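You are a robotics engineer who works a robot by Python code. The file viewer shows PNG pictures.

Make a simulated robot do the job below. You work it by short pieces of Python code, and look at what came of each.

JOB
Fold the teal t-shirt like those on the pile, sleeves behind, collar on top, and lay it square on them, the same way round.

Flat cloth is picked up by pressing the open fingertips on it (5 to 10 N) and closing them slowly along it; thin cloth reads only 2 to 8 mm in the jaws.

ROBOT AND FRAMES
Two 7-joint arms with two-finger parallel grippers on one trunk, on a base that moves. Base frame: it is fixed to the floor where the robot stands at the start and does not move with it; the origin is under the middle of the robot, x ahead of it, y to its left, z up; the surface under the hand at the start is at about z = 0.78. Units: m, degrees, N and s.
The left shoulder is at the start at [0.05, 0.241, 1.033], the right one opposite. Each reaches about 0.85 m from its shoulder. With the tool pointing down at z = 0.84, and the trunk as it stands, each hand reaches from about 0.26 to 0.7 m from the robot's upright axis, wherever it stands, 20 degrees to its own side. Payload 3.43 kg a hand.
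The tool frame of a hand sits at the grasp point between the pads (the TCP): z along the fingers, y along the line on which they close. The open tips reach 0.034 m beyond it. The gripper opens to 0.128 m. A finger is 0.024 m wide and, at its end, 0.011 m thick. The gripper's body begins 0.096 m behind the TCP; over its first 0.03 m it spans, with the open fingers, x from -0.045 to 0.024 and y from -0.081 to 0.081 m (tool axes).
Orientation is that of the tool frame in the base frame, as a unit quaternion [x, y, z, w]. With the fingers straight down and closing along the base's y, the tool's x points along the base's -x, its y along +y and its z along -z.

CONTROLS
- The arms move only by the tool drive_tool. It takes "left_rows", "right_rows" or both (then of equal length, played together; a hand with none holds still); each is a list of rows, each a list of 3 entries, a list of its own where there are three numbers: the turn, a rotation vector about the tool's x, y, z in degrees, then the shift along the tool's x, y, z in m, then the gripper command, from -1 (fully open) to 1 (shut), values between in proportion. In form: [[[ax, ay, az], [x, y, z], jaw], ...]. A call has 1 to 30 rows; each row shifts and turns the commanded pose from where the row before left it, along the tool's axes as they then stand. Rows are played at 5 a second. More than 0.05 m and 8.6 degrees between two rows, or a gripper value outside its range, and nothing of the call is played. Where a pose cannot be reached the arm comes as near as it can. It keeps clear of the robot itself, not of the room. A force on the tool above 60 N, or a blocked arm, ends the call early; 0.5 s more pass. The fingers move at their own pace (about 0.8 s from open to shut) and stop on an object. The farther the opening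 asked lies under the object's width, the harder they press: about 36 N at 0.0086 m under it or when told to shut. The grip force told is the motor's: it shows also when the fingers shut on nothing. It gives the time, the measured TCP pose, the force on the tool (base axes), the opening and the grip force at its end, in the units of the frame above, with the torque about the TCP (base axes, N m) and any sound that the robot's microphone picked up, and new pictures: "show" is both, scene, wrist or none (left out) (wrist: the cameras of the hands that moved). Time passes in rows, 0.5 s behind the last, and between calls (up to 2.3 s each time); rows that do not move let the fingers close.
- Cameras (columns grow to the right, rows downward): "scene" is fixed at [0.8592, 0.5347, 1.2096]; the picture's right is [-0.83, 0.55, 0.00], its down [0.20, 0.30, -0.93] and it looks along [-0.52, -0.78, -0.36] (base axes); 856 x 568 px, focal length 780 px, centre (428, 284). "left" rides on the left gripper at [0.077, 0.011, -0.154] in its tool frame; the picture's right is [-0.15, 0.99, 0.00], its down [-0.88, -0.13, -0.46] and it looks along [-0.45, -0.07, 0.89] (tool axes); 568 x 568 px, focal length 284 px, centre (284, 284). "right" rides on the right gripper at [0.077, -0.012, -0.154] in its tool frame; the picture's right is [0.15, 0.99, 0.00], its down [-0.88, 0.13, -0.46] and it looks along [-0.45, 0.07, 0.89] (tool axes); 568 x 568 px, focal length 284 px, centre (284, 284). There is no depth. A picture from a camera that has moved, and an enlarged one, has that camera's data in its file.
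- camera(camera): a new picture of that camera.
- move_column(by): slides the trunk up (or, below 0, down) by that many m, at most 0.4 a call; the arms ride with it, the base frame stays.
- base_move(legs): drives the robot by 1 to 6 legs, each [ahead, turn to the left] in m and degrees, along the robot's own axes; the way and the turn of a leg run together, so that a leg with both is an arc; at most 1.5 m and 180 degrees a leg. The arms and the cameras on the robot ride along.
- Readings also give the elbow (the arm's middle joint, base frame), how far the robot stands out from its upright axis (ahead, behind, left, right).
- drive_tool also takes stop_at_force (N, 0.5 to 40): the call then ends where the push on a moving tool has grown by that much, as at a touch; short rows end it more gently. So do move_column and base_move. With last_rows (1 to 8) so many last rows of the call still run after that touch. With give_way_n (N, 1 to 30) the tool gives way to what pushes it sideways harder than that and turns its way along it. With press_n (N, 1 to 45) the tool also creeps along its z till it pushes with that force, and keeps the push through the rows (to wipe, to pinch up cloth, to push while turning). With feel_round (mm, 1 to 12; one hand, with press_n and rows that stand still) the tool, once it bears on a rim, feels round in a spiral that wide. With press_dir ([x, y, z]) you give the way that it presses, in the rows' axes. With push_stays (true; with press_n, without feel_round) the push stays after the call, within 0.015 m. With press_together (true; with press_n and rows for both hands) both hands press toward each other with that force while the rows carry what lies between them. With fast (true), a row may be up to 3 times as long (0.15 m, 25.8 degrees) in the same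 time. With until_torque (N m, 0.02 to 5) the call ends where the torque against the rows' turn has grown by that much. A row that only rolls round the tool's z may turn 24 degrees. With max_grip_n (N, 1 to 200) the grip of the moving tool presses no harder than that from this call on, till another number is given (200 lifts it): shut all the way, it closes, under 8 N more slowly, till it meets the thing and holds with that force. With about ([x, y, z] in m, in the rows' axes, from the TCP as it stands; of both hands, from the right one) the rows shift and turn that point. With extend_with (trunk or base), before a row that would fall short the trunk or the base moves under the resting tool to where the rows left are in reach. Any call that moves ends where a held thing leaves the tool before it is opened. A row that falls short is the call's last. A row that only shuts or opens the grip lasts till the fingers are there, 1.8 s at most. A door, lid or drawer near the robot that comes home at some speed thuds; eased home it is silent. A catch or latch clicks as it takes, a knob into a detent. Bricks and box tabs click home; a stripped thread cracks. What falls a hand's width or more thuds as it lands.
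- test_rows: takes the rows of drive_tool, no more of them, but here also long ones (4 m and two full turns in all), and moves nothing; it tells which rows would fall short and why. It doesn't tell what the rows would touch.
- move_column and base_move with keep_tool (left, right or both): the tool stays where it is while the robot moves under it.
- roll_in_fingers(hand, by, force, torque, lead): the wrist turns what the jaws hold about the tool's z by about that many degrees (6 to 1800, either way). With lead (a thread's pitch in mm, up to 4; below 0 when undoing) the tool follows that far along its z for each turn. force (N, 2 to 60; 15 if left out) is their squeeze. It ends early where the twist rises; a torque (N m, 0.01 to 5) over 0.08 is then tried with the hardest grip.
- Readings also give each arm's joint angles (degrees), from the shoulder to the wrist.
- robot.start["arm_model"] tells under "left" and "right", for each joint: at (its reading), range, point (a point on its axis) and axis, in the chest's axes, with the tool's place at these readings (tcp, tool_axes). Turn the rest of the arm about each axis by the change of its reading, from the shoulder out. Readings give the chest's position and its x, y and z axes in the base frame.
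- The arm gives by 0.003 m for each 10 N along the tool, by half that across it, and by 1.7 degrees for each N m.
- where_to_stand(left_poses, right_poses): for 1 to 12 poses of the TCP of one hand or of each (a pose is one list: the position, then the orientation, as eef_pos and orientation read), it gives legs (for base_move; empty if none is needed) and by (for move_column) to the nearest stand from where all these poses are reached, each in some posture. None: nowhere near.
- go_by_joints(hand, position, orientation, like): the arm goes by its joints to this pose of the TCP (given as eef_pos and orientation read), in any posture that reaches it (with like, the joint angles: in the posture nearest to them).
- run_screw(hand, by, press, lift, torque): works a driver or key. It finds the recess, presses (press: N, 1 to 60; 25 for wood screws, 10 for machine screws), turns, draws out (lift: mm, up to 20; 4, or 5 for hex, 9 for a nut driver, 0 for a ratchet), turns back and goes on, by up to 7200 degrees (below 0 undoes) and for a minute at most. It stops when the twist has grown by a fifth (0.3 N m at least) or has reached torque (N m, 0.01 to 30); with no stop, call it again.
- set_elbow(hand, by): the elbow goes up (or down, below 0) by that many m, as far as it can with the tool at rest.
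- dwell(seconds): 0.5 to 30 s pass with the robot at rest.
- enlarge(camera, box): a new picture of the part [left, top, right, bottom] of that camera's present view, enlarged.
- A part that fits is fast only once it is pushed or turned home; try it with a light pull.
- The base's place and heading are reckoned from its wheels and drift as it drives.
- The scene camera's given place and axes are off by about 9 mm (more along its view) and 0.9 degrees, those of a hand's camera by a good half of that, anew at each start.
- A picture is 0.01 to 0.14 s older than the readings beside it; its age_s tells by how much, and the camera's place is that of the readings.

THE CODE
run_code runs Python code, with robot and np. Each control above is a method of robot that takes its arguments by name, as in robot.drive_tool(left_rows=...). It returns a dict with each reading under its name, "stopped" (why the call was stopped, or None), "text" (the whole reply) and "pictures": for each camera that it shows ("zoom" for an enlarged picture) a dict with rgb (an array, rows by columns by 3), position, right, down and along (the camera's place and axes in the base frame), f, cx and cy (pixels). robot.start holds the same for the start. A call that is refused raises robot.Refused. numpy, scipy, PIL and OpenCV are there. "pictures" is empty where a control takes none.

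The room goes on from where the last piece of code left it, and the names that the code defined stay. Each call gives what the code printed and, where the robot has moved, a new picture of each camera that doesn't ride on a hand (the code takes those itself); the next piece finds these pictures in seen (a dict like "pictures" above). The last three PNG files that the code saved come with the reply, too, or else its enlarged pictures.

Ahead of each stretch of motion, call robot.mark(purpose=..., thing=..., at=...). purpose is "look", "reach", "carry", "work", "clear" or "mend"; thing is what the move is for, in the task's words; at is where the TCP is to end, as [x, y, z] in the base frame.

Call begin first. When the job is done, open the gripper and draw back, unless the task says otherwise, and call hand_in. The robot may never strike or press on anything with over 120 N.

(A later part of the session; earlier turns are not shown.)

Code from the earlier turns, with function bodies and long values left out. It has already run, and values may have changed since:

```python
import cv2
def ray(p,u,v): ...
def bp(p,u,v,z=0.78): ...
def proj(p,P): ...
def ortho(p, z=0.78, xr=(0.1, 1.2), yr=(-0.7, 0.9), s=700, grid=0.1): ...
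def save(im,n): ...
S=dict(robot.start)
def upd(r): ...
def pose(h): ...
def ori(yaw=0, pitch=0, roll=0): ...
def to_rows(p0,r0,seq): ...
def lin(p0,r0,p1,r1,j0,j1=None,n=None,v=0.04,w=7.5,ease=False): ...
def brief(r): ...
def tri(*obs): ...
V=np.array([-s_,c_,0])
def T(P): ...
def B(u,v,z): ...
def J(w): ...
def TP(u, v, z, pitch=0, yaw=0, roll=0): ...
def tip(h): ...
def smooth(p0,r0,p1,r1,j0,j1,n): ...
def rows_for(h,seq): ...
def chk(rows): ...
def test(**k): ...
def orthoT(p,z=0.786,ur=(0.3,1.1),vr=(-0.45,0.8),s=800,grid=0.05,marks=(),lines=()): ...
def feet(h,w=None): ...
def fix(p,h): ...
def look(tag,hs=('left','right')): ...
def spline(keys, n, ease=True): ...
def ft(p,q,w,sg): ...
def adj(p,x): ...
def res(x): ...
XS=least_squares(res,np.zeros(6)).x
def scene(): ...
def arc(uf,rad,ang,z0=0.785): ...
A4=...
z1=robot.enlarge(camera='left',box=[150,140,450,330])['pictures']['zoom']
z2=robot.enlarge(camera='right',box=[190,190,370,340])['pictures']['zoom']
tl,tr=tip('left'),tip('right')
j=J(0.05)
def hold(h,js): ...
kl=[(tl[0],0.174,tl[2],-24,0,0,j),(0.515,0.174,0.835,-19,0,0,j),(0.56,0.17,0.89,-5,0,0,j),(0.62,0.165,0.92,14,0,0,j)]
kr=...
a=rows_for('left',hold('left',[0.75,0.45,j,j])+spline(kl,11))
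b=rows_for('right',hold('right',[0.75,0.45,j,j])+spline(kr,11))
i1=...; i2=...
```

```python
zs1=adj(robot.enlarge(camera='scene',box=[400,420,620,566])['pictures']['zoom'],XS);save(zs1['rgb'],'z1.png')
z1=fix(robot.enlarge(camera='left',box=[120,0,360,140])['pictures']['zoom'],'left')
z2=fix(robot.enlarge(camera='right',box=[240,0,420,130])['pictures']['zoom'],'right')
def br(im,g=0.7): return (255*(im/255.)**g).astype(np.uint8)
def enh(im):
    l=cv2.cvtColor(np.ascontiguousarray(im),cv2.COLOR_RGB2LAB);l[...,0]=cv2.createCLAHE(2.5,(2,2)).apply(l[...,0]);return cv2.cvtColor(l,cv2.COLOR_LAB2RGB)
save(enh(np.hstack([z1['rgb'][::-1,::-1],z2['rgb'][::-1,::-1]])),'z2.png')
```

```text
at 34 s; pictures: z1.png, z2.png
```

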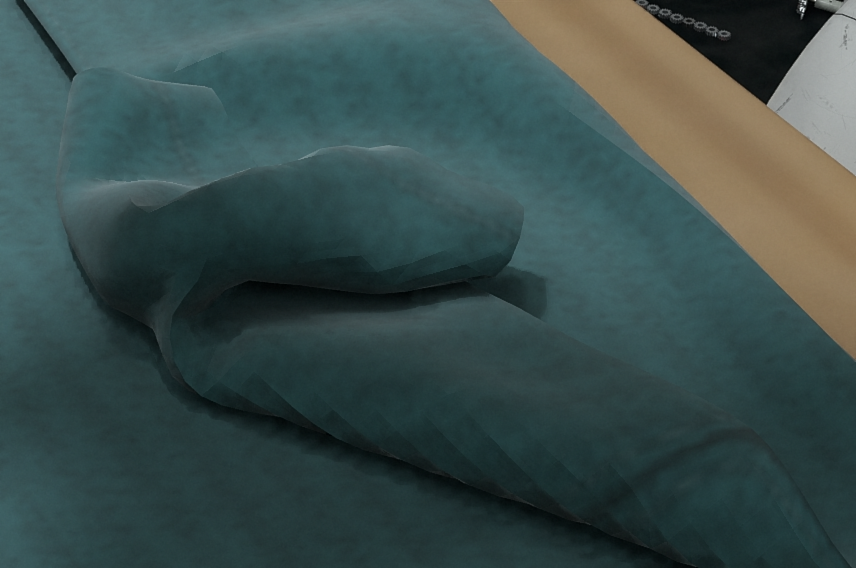

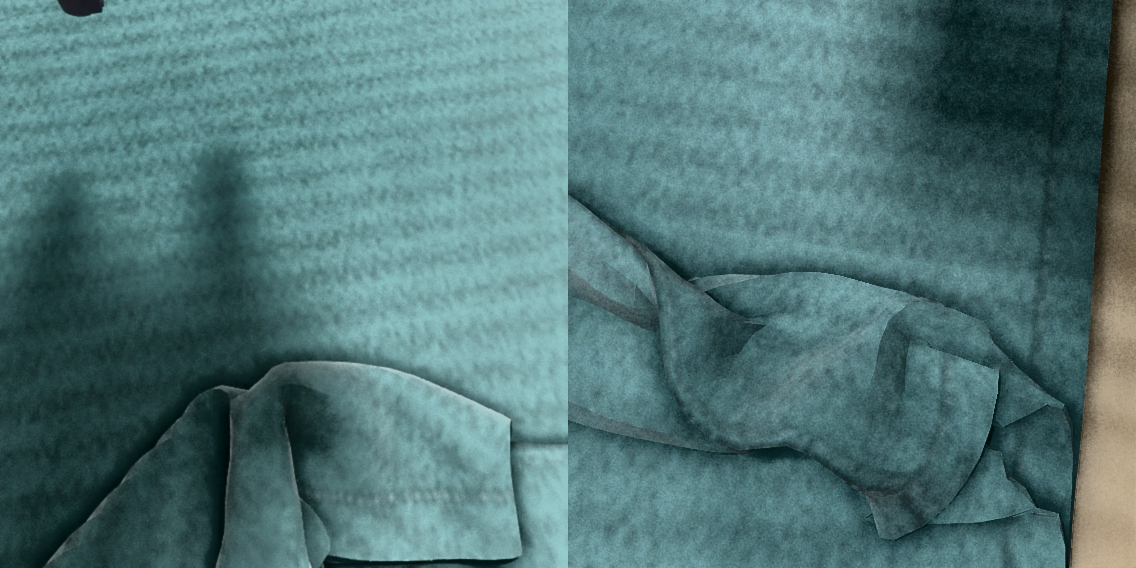

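```python
def at_v(p,px,py,v):
    d=ray(p,px,py);o=np.array(p['position']);t=(v-o@V)/(d@V);return T(o+d*t).round(3)
for nm,px in{'end top':(520,207),'end low':(495,277),'top':(380,147),'root':(135,205),'under':(370,293)}.items():print(nm,at_v(zs1,*px,0.165),at_v(zs1,*px,0.18))
X,e=tri((zs1,133,203),(z1,567-232,567-400));print('root',T(X),e)
X,e=tri((zs1,77,72),(z1,567-511,567-420));print('cuff low',T(X),e)
j=J(0.04)
for pp in(45,55,60):
    sl=[(*TP(0.48,0.17,0.90,30),j),(*TP(0.43,0.17,0.83,pp),j),(*TP(0.462,0.17,0.80,pp),j),(*TP(0.51,0.17,0.86,25),1),(*TP(0.575,0.175,0.805,-7),1)]
    test(left_rows=rows_for('left',sl))
```

```text
end top [0.435 0.165 0.799] [0.445 0.18  0.811]
end low [0.44  0.165 0.782] [0.451 0.18  0.795]
top [0.472 0.165 0.826] [0.482 0.18  0.837]
root [0.532 0.165 0.829] [0.54 0.18 0.84]
under [0.474 0.165 0.788] [0.483 0.18  0.801]
root [0.52576494 0.16448065 0.8264    ] [array([28.1,  3. ]), array([-6.1, 21.9])]
cuff low [0.50369507 0.07810298 0.8049    ] [array([-0.3,  0.2]), array([ 0. , -0.4])]
every row is in reach
left hand would fall short: row 2 (row 2: joint 4 at its end (1 is at the shoulder); short by 0.018 m and 5.0 degrees; another posture of the arm reaches the last pose; with extend_with the robot looks for a place from which the rows are in reach)
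left hand would fall short: row 2 (row 2: joint 4 at its end (1 is at the shoulder); short by 0.027 m and 8.0 degrees; another posture of the arm reaches the last pose; with extend_with the robot looks for a place from which the rows are in reach)
at 34 s; pictures: scene
```

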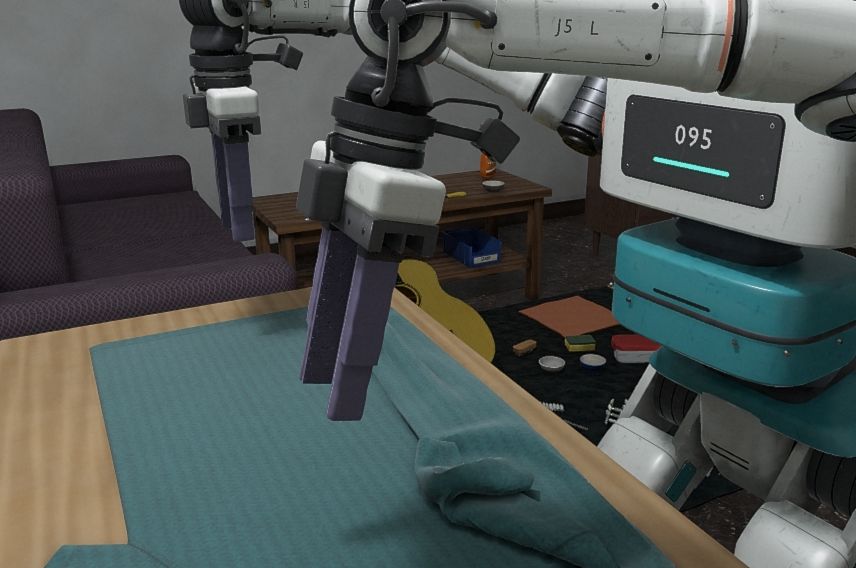

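```python
tl=tip('left');j=J(0.05)
kl=[(tl[0],tl[1],tl[2],14,0,0,j),(0.52,0.168,0.90,27,0,0,j),(0.44,0.172,0.85,42,0,0,j)]
a=rows_for('left',spline(kl,8));print(chk(a))
if test(left_rows=a):
    robot.mark(purpose='mend',thing='curled cuff of the near sleeve',at=TP(*kl[-1][:6])[0].tolist())
    r=upd(robot.drive_tool(left_rows=a));brief(r);print(tip('left'))
    z1b=fix(robot.enlarge(camera='left',box=[184,150,384,350])['pictures']['zoom'],'left')
    zs2=adj(robot.enlarge(camera='scene',box=[290,280,470,400])['pictures']['zoom'],XS)
    A7=look('a7',('left',))
    save(enh(np.hstack([z1b['rgb'][::-1,::-1],A7['left']['rgb'][::-1,::-1]])),'a7.png');save(enh(zs2['rgb']),'z2.png')
```

```text
(8, np.float64(4.4), np.float64(0.032))
every row is in reach
stopped None t 35.7
left [0.4363, 0.1147, 0.8754] [0.063, 0.931, -0.024, 0.358] F [1.0, 1.3, 0.9] open 0.0496 gf 0.0 q [128.3, 34.5, -123.5, 138.7, 58.0, -65.0, 105.5] elb [0.265, 0.403, 1.189]
right [0.5385, -0.3535, 0.9527] [0.068, 0.998, -0.003, -0.001] F [-0.1, -0.3, 0.8] open 0.0498 gf 0.1 q [125.5, 42.4, -122.4, 69.2, -64.3, 93.3, -152.1] elb [0.252, -0.438, 1.164]
[0.44007665 0.17135351 0.85015896]
at 36 s; pictures: scene, a7.png, z2.png
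```

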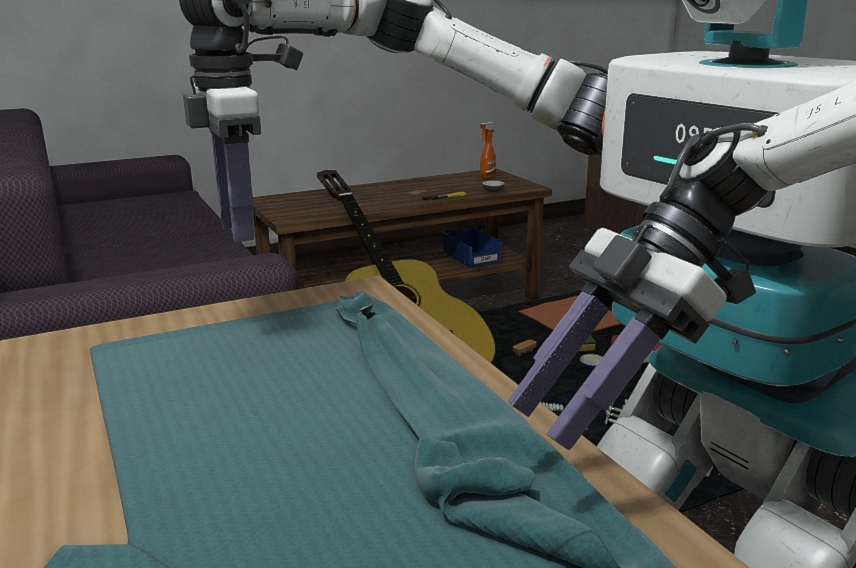

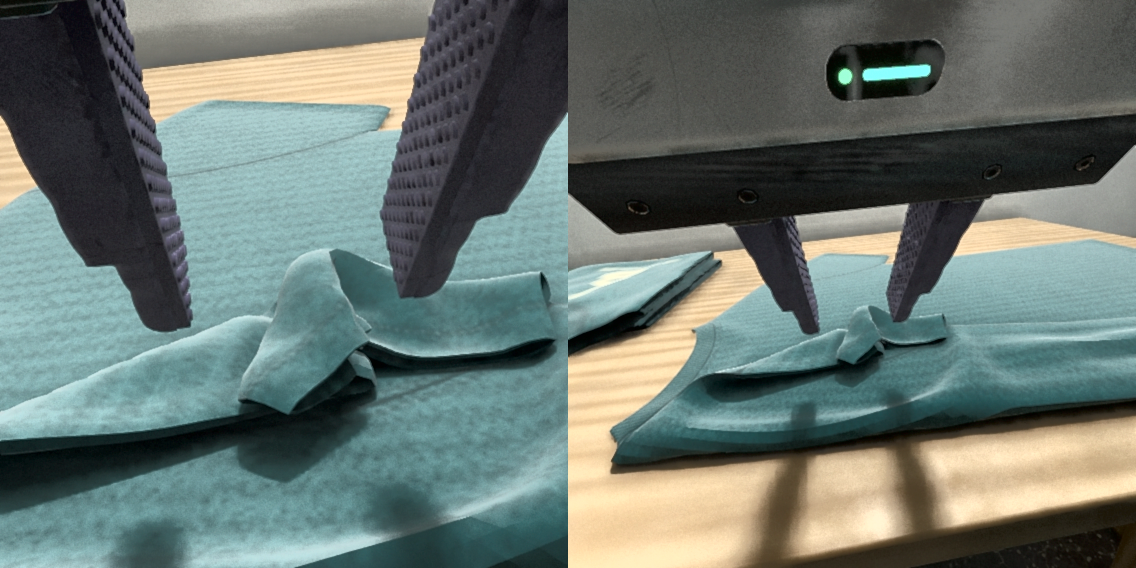

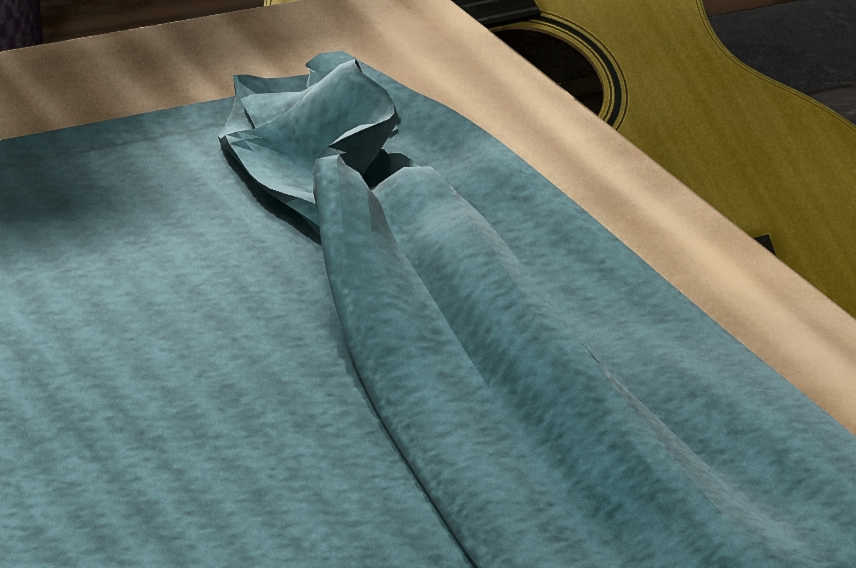

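```python
F=lambda x,y:(567-x,567-y)
for a_,b_ in[((520,207),(290,413)),((520,207),(243,400)),((495,277),(243,400)),((495,277),(290,413)),((545,280),(375,375))]:
    X,e=tri((zs1,*a_),(z1b,*F(*b_)));print(a_,b_,T(X).round(3),e)
for a_ in[(357,60),(307,65),(235,75),(345,52),(220,137),(397,115)]:
  for b_ in[(317,540),(429,370),(293,492),(345,345),(215,447),(490,405)]:
    X,e=tri((zs2,*a_),(z2,*F(*b_)))
    if np.abs(e).max()<14:print('hem',a_,b_,T(X).round(3),e)
im=enh(z2['rgb'][::-1,::-1]).copy()
for k,a_ in enumerate([(357,60),(307,65),(235,75),(345,52),(220,137),(397,115),(320,160)]):
    pts=[]
    for z in(0.785,0.795,0.805,0.815,0.825):
        q=567-proj(z2,bp(zs2,*a_,z))[0];pts.append(q);cv2.circle(im,tuple(q.astype(int)),2,(255,0,0),-1)
    cv2.polylines(im,[np.array(pts).astype(np.int32)],False,(255,255,0),1);cv2.putText(im,str(k),tuple(pts[2].astype(int)),0,0.5,(255,255,255),1)
save(cv2.resize(im[200:],None,fx=2,fy=2,interpolation=cv2.INTER_CUBIC),'z.png')
```

```text
(520, 207) (290, 413) [0.441 0.174 0.806] [array([1.9, 2.3]), array([-1.3,  1.7])]
(520, 207) (243, 400) [0.446 0.185 0.811] [array([10.9, 11.4]), array([-7.6,  9.5])]
(495, 277) (243, 400) [0.456 0.187 0.801] [array([-0.1,  0.1]), array([ 0.1, -0.2])]
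(495, 277) (290, 413) [0.451 0.176 0.795] [array([ -9.3, -10. ]), array([ 6.6, -8.4])]
(545, 280) (375, 375) [0.441 0.164 0.798] [array([-51.4, -67.8]), array([ 42. , -52.8])]
hem (357, 60) (317, 540) [ 0.411 -0.279  0.811] [array([ 7.7, -2.7]), array([-4.3, 12.3])]
hem (357, 60) (293, 492) [ 0.417 -0.271  0.814] [array([-1.4,  0.7]), array([ 0.8, -2.2])]
hem (357, 60) (215, 447) [ 0.425 -0.251  0.823] [array([-1.7,  0.8]), array([ 1. , -2.4])]
hem (235, 75) (429, 370) [ 0.444 -0.302  0.804] [array([-2.8,  0.9]), array([ 1.1, -3.5])]
hem (235, 75) (345, 345) [ 0.45  -0.279  0.813] [array([ 4. , -0.8]), array([-2. ,  5.1])]
hem (235, 75) (490, 405) [ 0.437 -0.319  0.796] [array([-2.2,  0.7]), array([ 0.8, -2.8])]
hem (345, 52) (293, 492) [ 0.419 -0.272  0.817] [array([ 2.6, -0.7]), array([-1.6,  4.1])]
hem (345, 52) (215, 447) [ 0.427 -0.252  0.826] [array([ 2.4, -0.6]), array([-1.6,  3.6])]
hem (220, 137) (429, 370) [ 0.444 -0.303  0.785] [array([11.2, -2.5]), array([-4.5, 13.5])]
hem (397, 115) (317, 540) [ 0.403 -0.278  0.792] [array([-0.8,  0.5]), array([ 0.4, -1.2])]
at 36 s; pictures: z.png
```

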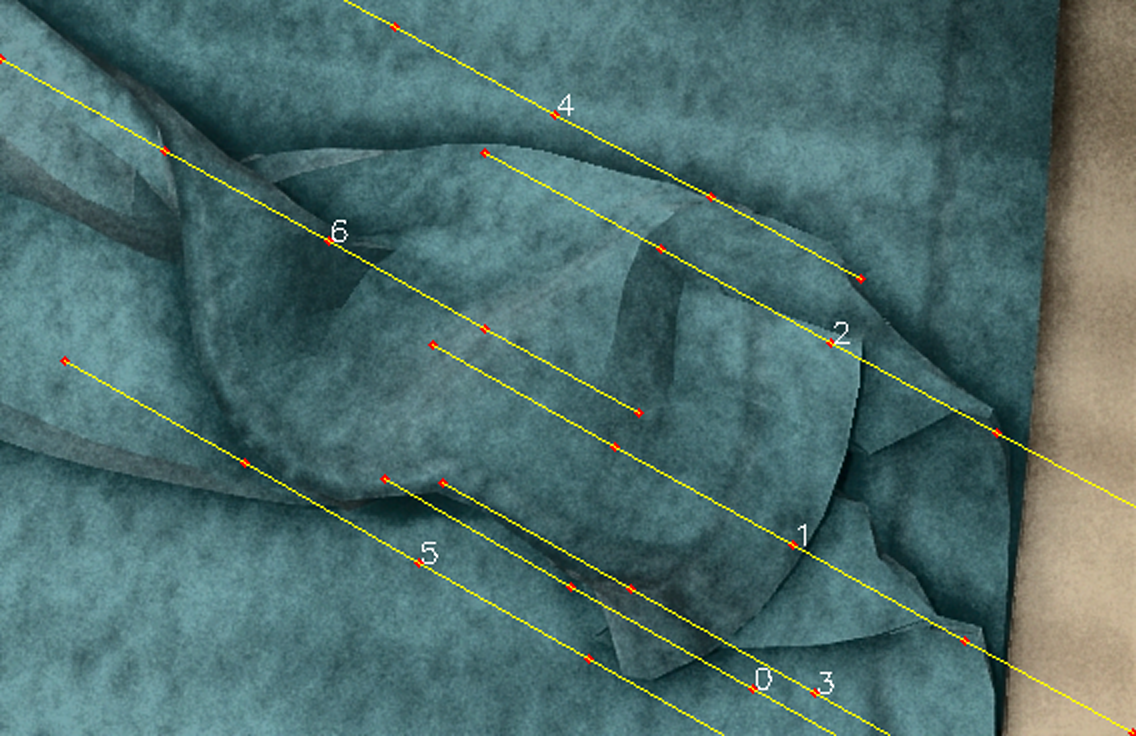

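```python
tl,tr=tip('left'),tip('right');j=J(0.05)
kl=[(tl[0],tl[1],tl[2],42,0,0,j),(0.440,0.173,0.825,44,0,0,j),(0.457,0.174,0.804,46,0,0,j)]
kr=[(tr[0],tr[1],tr[2],0,0,0,j),(0.47,-0.28,0.895,26,0,0,j),(0.395,-0.282,0.835,50,0,0,J(0.04))]
a=rows_for('left',spline(kl,10));b=rows_for('right',spline(kr,10));print(chk(a),chk(b))
if test(left_rows=a,right_rows=b):
    robot.mark(purpose='mend',thing='curled cuff and hem corner of the near side',at=TP(*kr[-1][:6])[0].tolist())
    r=upd(robot.drive_tool(left_rows=a,right_rows=b));brief(r);print(tip('left'),tip('right'))
def zoom(h,box): return fix(robot.enlarge(camera=h,box=box)['pictures']['zoom'],h) if h!='scene' else adj(robot.enlarge(camera=h,box=box)['pictures']['zoom'],XS)
zl=zoom('left',[184,130,384,330]);zr=zoom('right',[184,130,384,330])
save(enh(np.hstack([zl['rgb'][::-1,::-1],zr['rgb'][::-1,::-1]])),'a8.png')
```

```text
(10, np.float64(0.5), np.float64(0.006)) (10, np.float64(6.3), np.float64(0.03))
right hand would fall short: row 7, 8, 9, 10 (row 7: joint 4 at its end (1 is at the shoulder); short by 0.018 m and 4.0 degrees; no clear posture reaches the last pose from here; it does with the base -0.1 m ahead and 0.0 to the left and the trunk moved by -0.15; it does with the tool turned by [16.0, 19.0, 16.0] degrees about the base axes; with extend_with the robot looks for a place from which the rows are in reach)
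at 36 s; pictures: scene, a8.png
```

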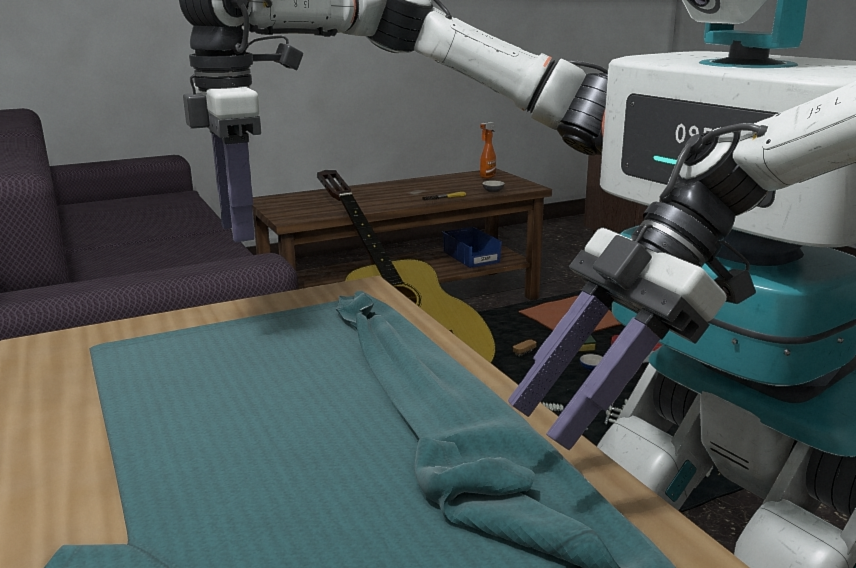

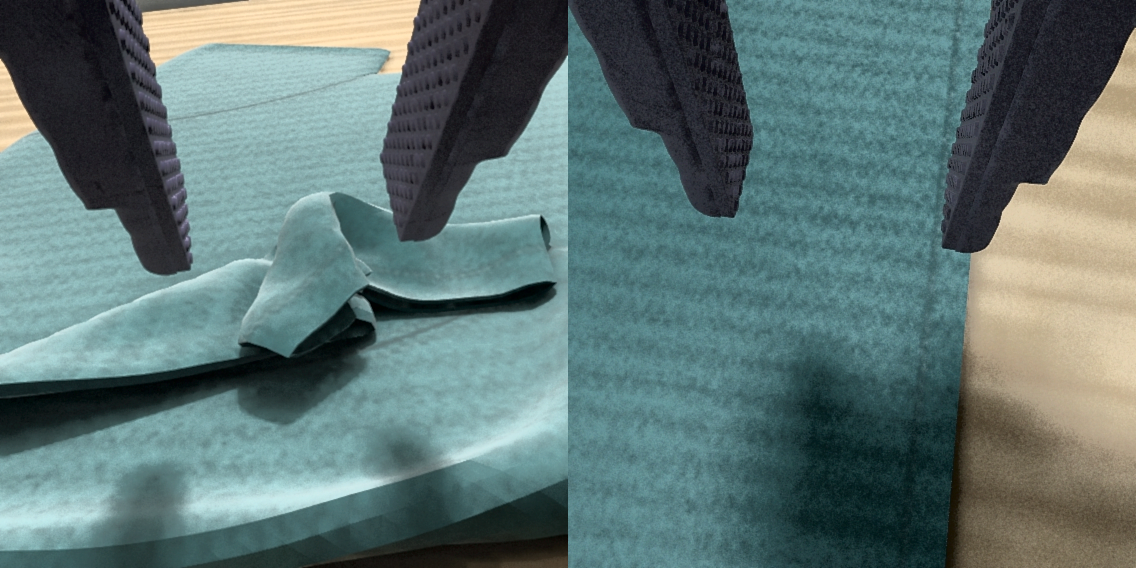

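```python
kr=[(tr[0],tr[1],tr[2],0,0,0,j),(0.47,-0.28,0.895,15,0,0,j),(0.402,-0.282,0.835,28,0,0,J(0.04))]
a=rows_for('left',spline(kl,9));b=rows_for('right',spline(kr,9));print(chk(a),chk(b))
if test(left_rows=a,right_rows=b):
    robot.mark(purpose='mend',thing='curled cuff and hem corner of the near side',at=TP(*kr[-1][:6])[0].tolist())
    r=upd(robot.drive_tool(left_rows=a,right_rows=b));brief(r);print(tip('left'),tip('right'))
zl=zoom('left',[184,130,384,330]);zr=zoom('right',[184,130,384,330])
save(enh(np.hstack([zl['rgb'][::-1,::-1],zr['rgb'][::-1,::-1]])),'a8.png')
zs3=zoom('scene',[290,250,470,370]);save(enh(zs3['rgb']),'z.png')
```

```text
(9, np.float64(0.6), np.float64(0.007)) (9, np.float64(3.9), np.float64(0.03))
right hand would fall short: row 8, 9 (row 8: joint 4 at its end (1 is at the shoulder); short by 0.004 m and 1.0 degrees; the last pose is in reach with the trunk moved by -0.1 m; with extend_with the robot looks for a place from which the rows are in reach)
at 36 s; pictures: scene, a8.png, z.png
```

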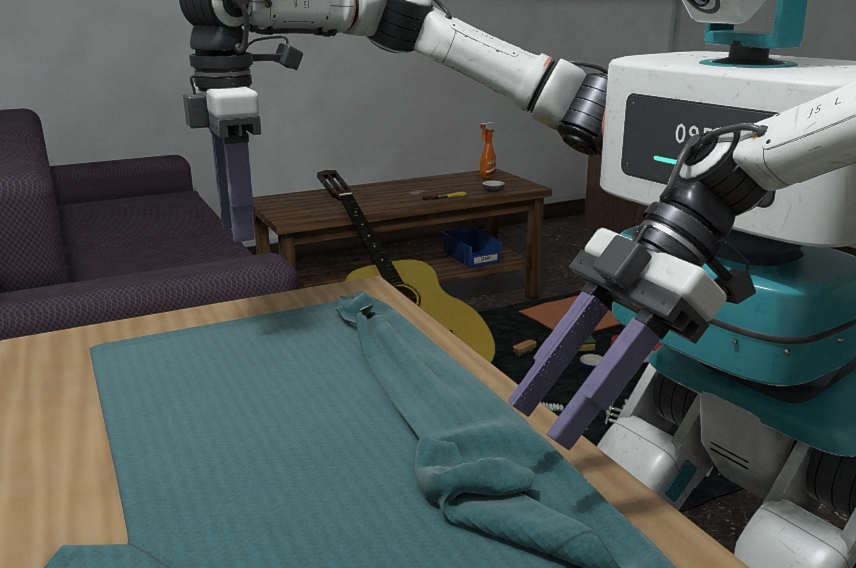

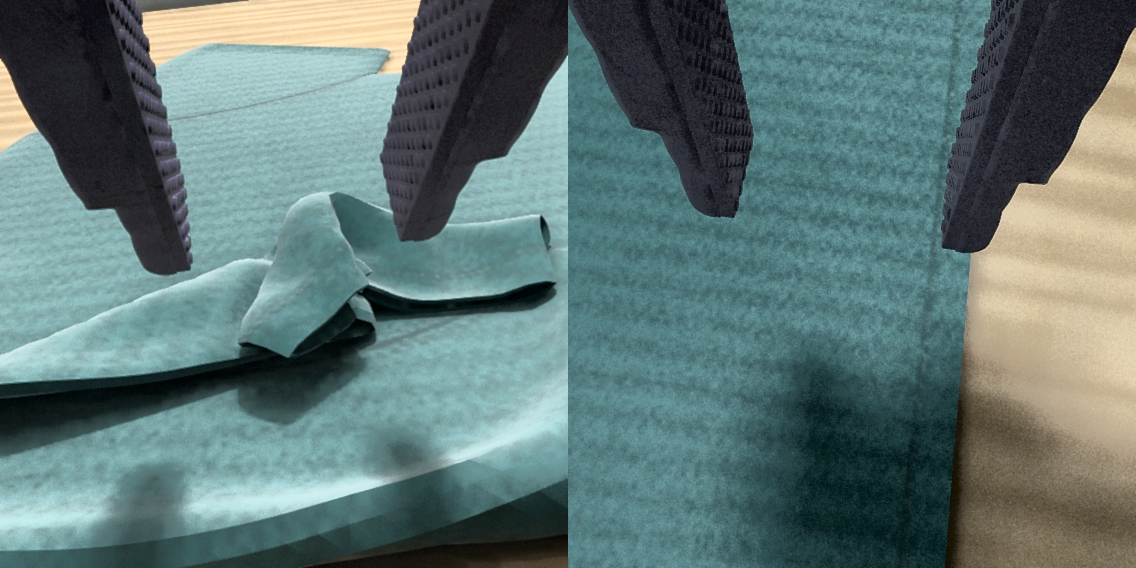

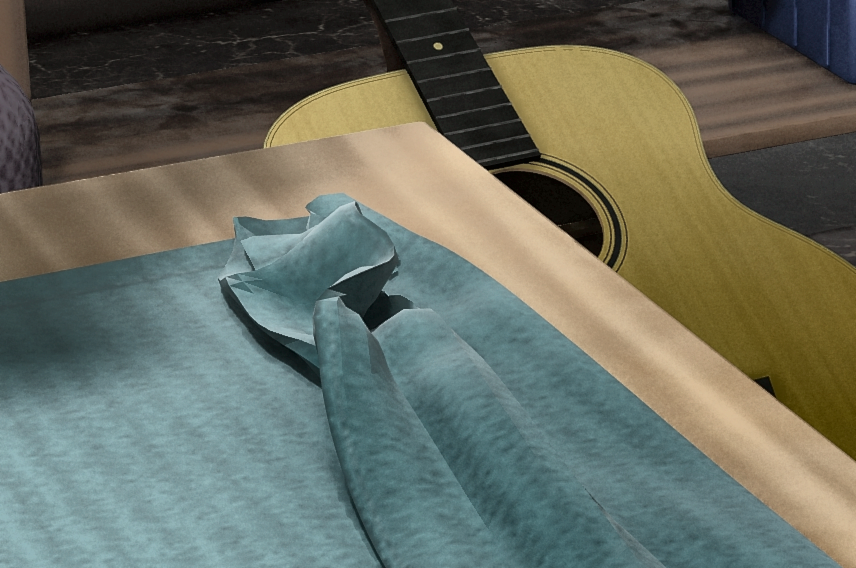

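```python
kr=[(tr[0],tr[1],tr[2],0,0,0,j),(0.47,-0.28,0.895,12,0,0,j),(0.405,-0.282,0.835,22,0,0,J(0.04))]
a=rows_for('left',spline(kl,9));b=rows_for('right',spline(kr,9));print(chk(a),chk(b))
if test(left_rows=a,right_rows=b):
    robot.mark(purpose='mend',thing='curled cuff and hem corner of the near side',at=TP(*kr[-1][:6])[0].tolist())
    r=upd(robot.drive_tool(left_rows=a,right_rows=b));brief(r);print(tip('left'),tip('right'))
    zl=zoom('left',[184,130,384,330]);zr=zoom('right',[184,130,384,330])
    save(enh(np.hstack([zl['rgb'][::-1,::-1],zr['rgb'][::-1,::-1]])),'a8.png')
    zs3=zoom('scene',[290,250,470,370]);save(enh(zs3['rgb']),'z.png')
```

```text
(9, np.float64(0.6), np.float64(0.007)) (9, np.float64(3.1), np.float64(0.03))
every row is in reach
stopped None t 38.0
left [0.4516, 0.1158, 0.8277] [0.059, 0.92, -0.027, 0.387] F [-0.5, 1.7, 0.7] open 0.0496 gf 0.0 q [118.8, 32.0, -128.6, 137.4, 40.6, -67.4, 114.1] elb [0.294, 0.3921, 1.153]
right [0.3512, -0.3315, 0.8667] [0.065, 0.979, -0.013, 0.191] F [0.8, -1.6, 0.7] open 0.0418 gf 0.1 q [138.0, 88.5, -124.6, 142.7, -98.1, 86.7, -118.4] elb [0.075, -0.551, 1.044]
[0.45662785 0.17448416 0.80392999] [ 0.40473935 -0.28216009  0.83519391]
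at 38 s; pictures: scene, a8.png, z.png
```

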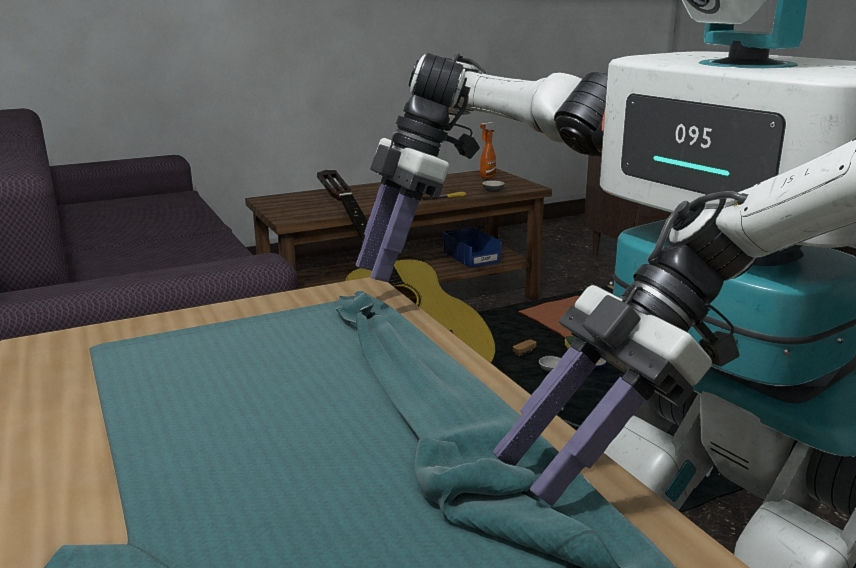

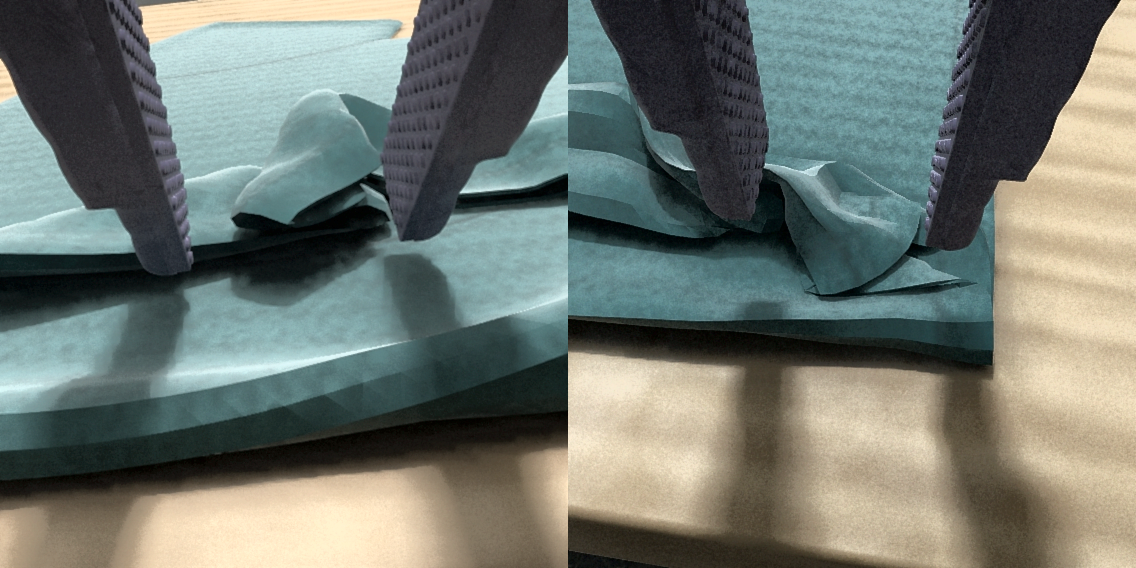

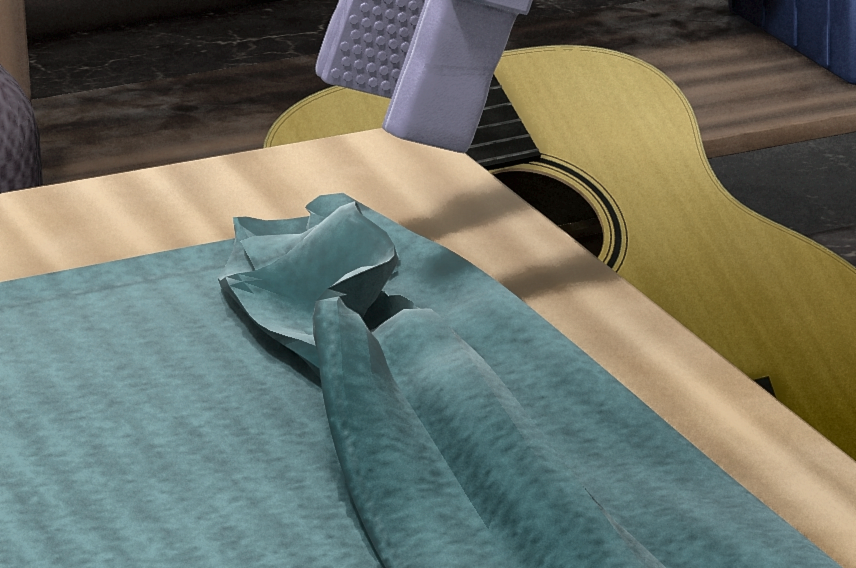

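```python
for a_,b_ in[((317,540),(249,293)),((429,370),(352,212)),((293,492),(250,200))]:
    X,e=tri((z2,*F(*a_)),(zr,*F(*b_)));print(T(X).round(3),e, proj(zs3,X)[0].round())
X,e=tri((zs3,357,202),(zr,*F(250,205)));print(T(X).round(3),e)
X,e=tri((z1b,*F(290,413)),(zl,*F(284,223)));print('cuff',T(X).round(3),e)
```

```text
[ 0.403 -0.277  0.794] [array([2.4, 0.2]), array([-2.3, -0.3])] [395. 255.]
[ 0.442 -0.303  0.791] [array([-2.8, -0.5]), array([2.4, 0.3])] [237. 255.]
[ 0.418 -0.273  0.816] [array([-5.2, -0.5]), array([4.5, 0.7])] [351. 197.]
[ 0.417 -0.274  0.814] [array([-2.6, -1.6]), array([ 2. , -2.6])]
cuff [0.435 0.176 0.81 ] [array([ 3.7, -0.5]), array([-4.4,  0.4])]
at 38 s; pictures: none, as the robot has not moved
```

```python
tl,tr=tip('left'),tip('right')
kr=[(tr[0],tr[1],tr[2],22,0,0,J(0.04)),(0.412,-0.281,0.800,22,0,0,J(0.04))]
sr=spline(kr,4);pl,Rl=pose('left')
sl=[(pl,Rl,x) for x in np.linspace(J(0.05),J(0.04),4)]
for x in list(np.linspace(J(0.04),1,5)[1:])+[1,1,1]:
    sr.append((sr[-1][0],sr[-1][1],x));sl.append((pl,Rl,x))
a=rows_for('left',sl);b=rows_for('right',sr)
robot.mark(purpose='mend',thing='curled cuff and hem corner of the near side',at=TP(0.57,0.185,0.812,-7)[0].tolist())
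r=upd(robot.drive_tool(left_rows=a,right_rows=b));brief(r)
if S['left_opening']>0.001 and S['right_opening']>0.001:
    tl,tr=tip('left'),tip('right')
    kl=[(tl[0],tl[1],tl[2],46,0,0,1),(0.47,0.177,0.845,36,0,0,1),(0.51,0.18,0.868,20,0,0,1),(0.55,0.183,0.85,4,0,0,1),(0.57,0.185,0.814,-7,0,0,1)]
    kr=[(tr[0],tr[1],tr[2],22,0,0,1),(0.412,-0.287,0.825,10,0,0,1),(0.425,-0.297,0.838,-10,0,0,1),(0.445,-0.305,0.827,-31,0,0,1),(0.458,-0.31,0.806,-44,0,0,1)]
    a=rows_for('left',spline(kl,14));b=rows_for('right',spline(kr,14));print(chk(a),chk(b))
    if test(left_rows=a,right_rows=b):
        r=upd(robot.drive_tool(left_rows=a,right_rows=b));brief(r);print(tip('left'),tip('right'))
A9=look('a9')
i1=orthoT(A9['left'],z=0.785,ur=(0.3,0.7),vr=(-0.05,0.42),s=1400,lines=[[(0.386,-0.4),(0.386,0.4)]])
i2=orthoT(A9['right'],z=0.785,ur=(0.3,0.7),vr=(-0.42,-0.05),s=1400,lines=[[(0.386,-0.4),(0.386,0.4)]])
save(enh(np.hstack([i1,i2])),'o1.png')
```

```text
stopped None t 59.8
left [0.4517, 0.1157, 0.828] [0.059, 0.92, -0.027, 0.387] F [0.2, 1.9, 0.6] open 0.0034 gf 10.3 q [118.8, 32.1, -128.5, 137.4, 40.7, -67.4, 114.0] elb [0.294, 0.393, 1.153]
right [0.3586, -0.3321, 0.8315] [0.065, 0.979, -0.013, 0.19] F [0.2, -1.4, 0.3] open 0.0024 gf 12.7 q [132.0, 88.1, -128.0, 142.3, -105.5, 81.0, -117.3] elb [0.078, -0.55, 1.041]
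(14, np.float64(6.0), np.float64(0.021)) (14, np.float64(7.8), np.float64(0.014))
every row is in reach
stopped None t 63.2
left [0.5932, 0.107, 0.8483] [0.067, 0.996, 0.004, -0.057] F [-0.2, 1.2, 0.5] open 0.0034 gf 10.6 q [103.1, 3.7, -114.9, 38.7, 119.5, -92.0, 23.4] elb [0.354, 0.243, 1.095]
right [0.4366, -0.3705, 0.8298] [0.059, 0.926, 0.025, -0.373] F [0.1, -1.0, 1.1] open 0.0023 gf 12.9 q [103.6, 34.4, -132.9, 49.8, -47.3, 115.0, -166.2] elb [0.31, -0.404, 1.081]
[0.56995804 0.18453234 0.81452207] [ 0.45819502 -0.30955153  0.80529652]
at 64 s; pictures: scene, a9.png, o1.png
```

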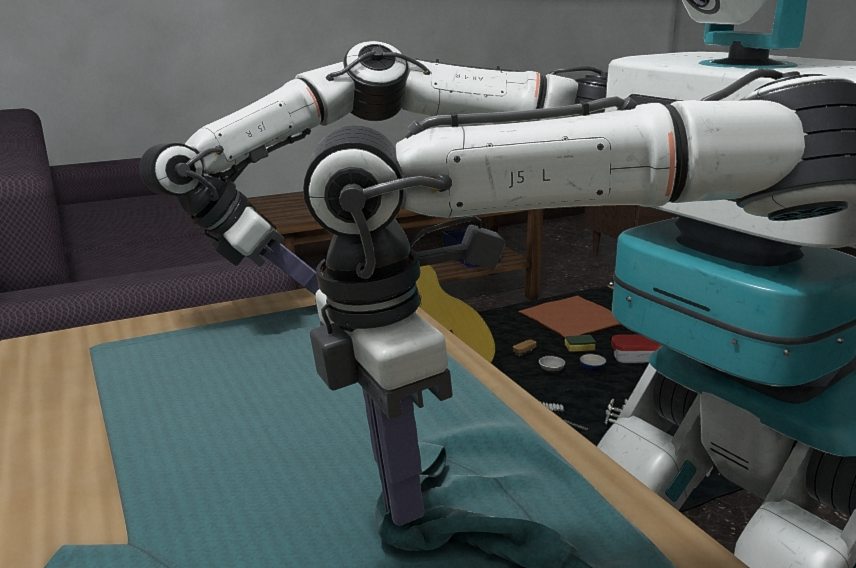

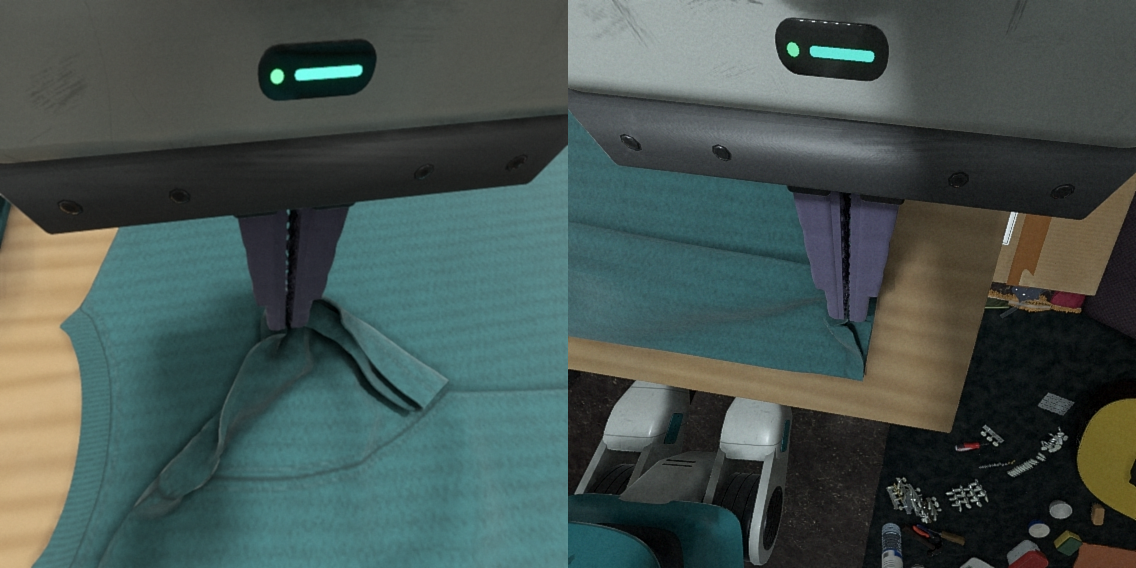

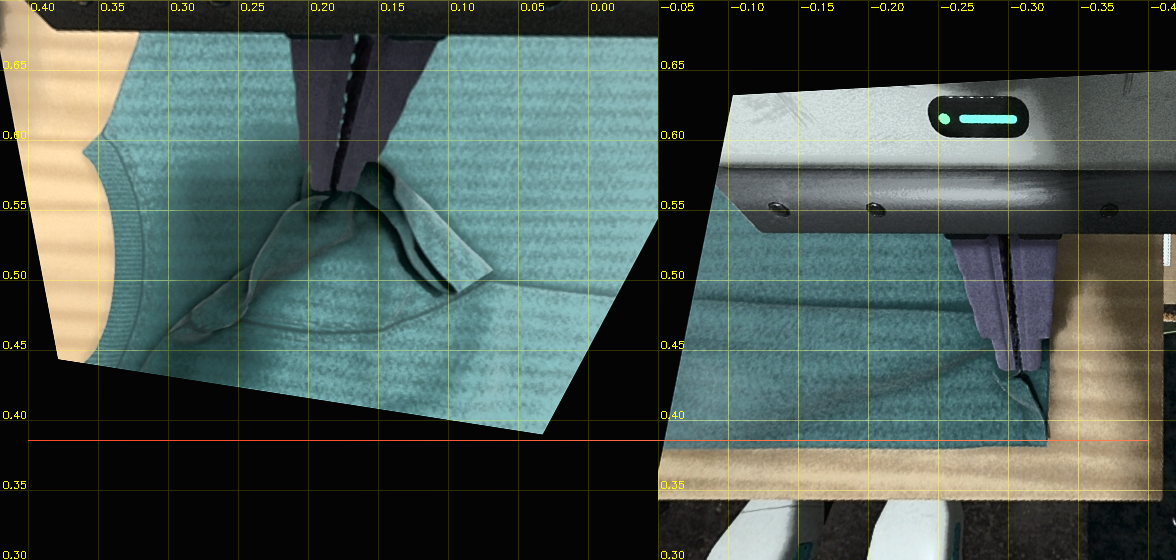

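```python
tl,tr=tip('left'),tip('right')
kl=[(tl[0],tl[1],tl[2],-7,0,0,1),(0.596,0.188,0.850,-2,0,0,1)]
kr=[(tr[0],tr[1],tr[2],-44,0,0,1),(0.470,-0.312,0.815,-40,0,0,1)]
a=rows_for('left',spline(kl,4));b=rows_for('right',spline(kr,4));print(chk(a),chk(b))
if test(left_rows=a,right_rows=b):
    robot.mark(purpose='mend',thing='curled cuff and hem corner of the near side',at=TP(*kl[-1][:6])[0].tolist())
    r=upd(robot.drive_tool(left_rows=a,right_rows=b));brief(r);print(tip('left'),tip('right'))
A9=look('a9')
zs3=zoom('scene',[300,368,600,568]);save(enh(zs3['rgb']),'z.png')
```

```text
(4, np.float64(1.5), np.float64(0.013)) (4, np.float64(1.2), np.float64(0.005))
every row is in reach
stopped None t 65.3
left [0.6171, 0.1072, 0.8839] [0.066, 0.998, 0.001, -0.018] F [-1.8, 0.2, -0.6] open 0.0034 gf 10.9 q [104.9, 1.2, -113.6, 31.8, 118.1, -93.0, 20.1] elb [0.352, 0.23, 1.105]
right [0.4468, -0.3746, 0.8417] [0.064, 0.937, 0.023, -0.342] F [-1.5, -1.1, 0.6] open 0.0023 gf 13.4 q [104.7, 36.2, -128.6, 50.6, -51.1, 114.6, -164.6] elb [0.304, -0.411, 1.087]
[0.59627603 0.18786011 0.84992208] [ 0.47051777 -0.312158    0.81569306]
at 66 s; pictures: scene, a9.png, z.png
```

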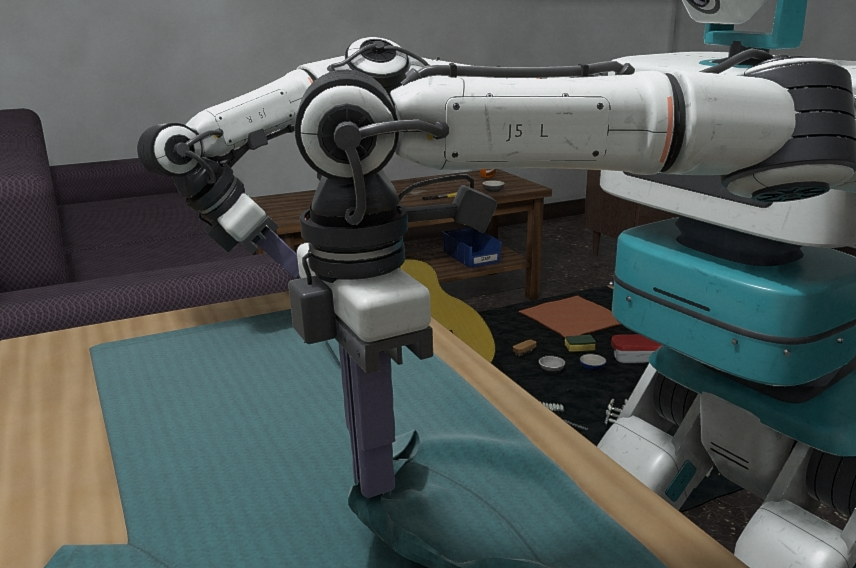

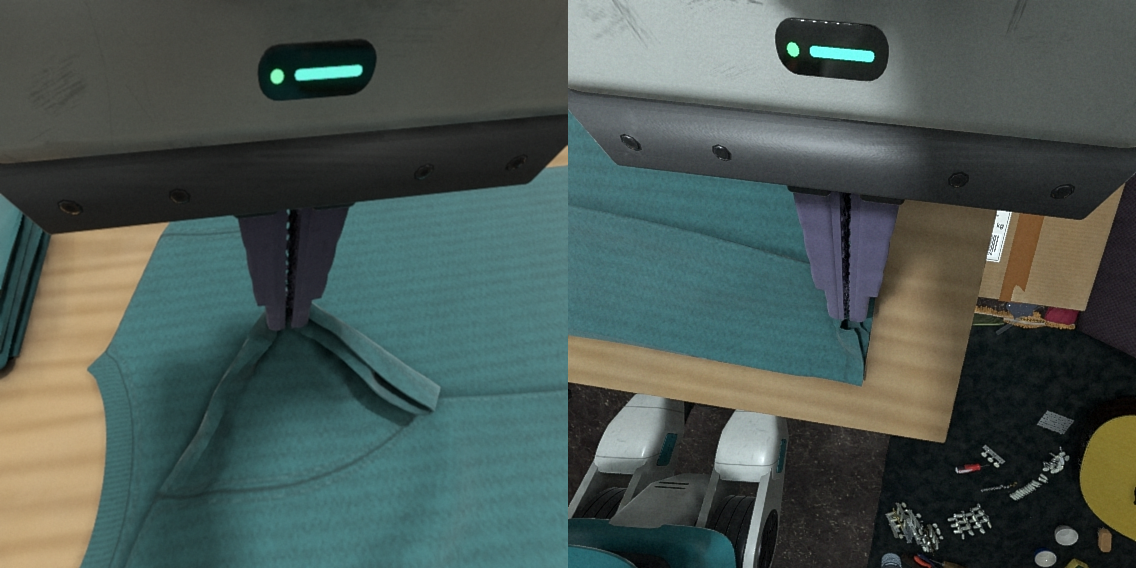

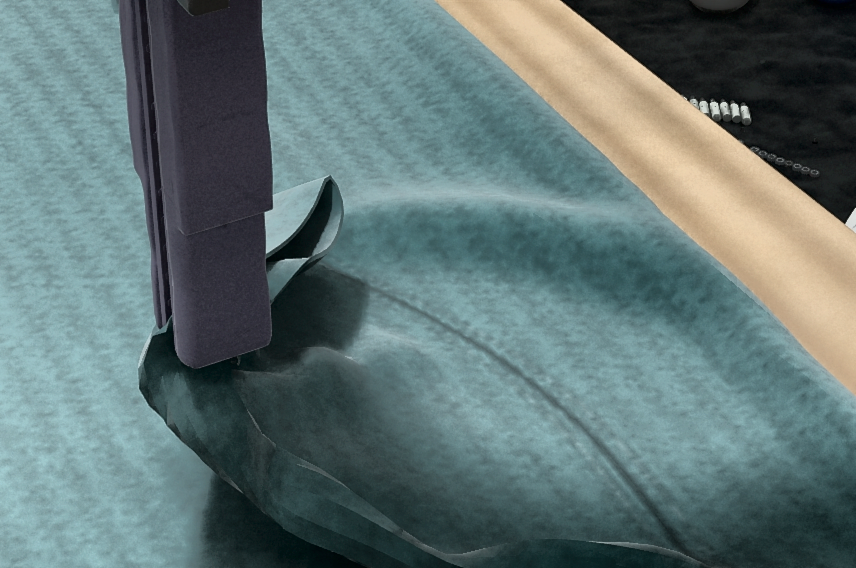

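```python
tl,tr=tip('left'),tip('right');j=J(0.036)
kl=[(tl[0],tl[1],tl[2],-2,0,0,j),(0.625,0.188,0.865,6,0,0,j),(0.66,0.18,0.90,17,0,0,j)]
kr=[(tr[0],tr[1],tr[2],-40,0,0,j),(0.515,-0.31,0.845,-24,0,0,j),(0.57,-0.30,0.90,-3,0,0,j)]
a=rows_for('left',hold('left',[j,j,j])+spline(kl,7));b=rows_for('right',hold('right',[j,j,j])+spline(kr,7));print(chk(a),chk(b))
if test(left_rows=a,right_rows=b):
    robot.mark(purpose='clear',thing='near side of the teal t-shirt',at=TP(*kl[-1][:6])[0].tolist())
    r=upd(robot.drive_tool(left_rows=a,right_rows=b));brief(r);print(tip('left'),tip('right'))
A10=look('a10')
zs3=zoom('scene',[280,268,730,568]);save(enh(zs3['rgb']),'z.png')
```

```text
(10, np.float64(3.6), np.float64(0.014)) (10, np.float64(6.8), np.float64(0.023))
every row is in reach
stopped None t 68.9
left [0.6677, 0.0919, 0.9328] [0.065, 0.987, -0.009, 0.148] F [0.4, 1.5, 0.2] open 0.0362 gf 0.0 q [112.2, 5.6, -115.0, 44.1, 113.4, -76.0, 27.2] elb [0.34, 0.253, 1.142]
right [0.5269, -0.3729, 0.9334] [0.064, 0.998, 0.0, -0.027] F [-0.4, -1.9, 1.1] open 0.0362 gf 0.1 q [124.9, 44.3, -124.9, 69.0, -63.3, 93.7, -155.1] elb [0.248, -0.4461, 1.156]
[0.65964936 0.17946159 0.90029441] [ 0.56975962 -0.30006414  0.89944953]
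at 69 s; pictures: scene, a10.png, z.png
```

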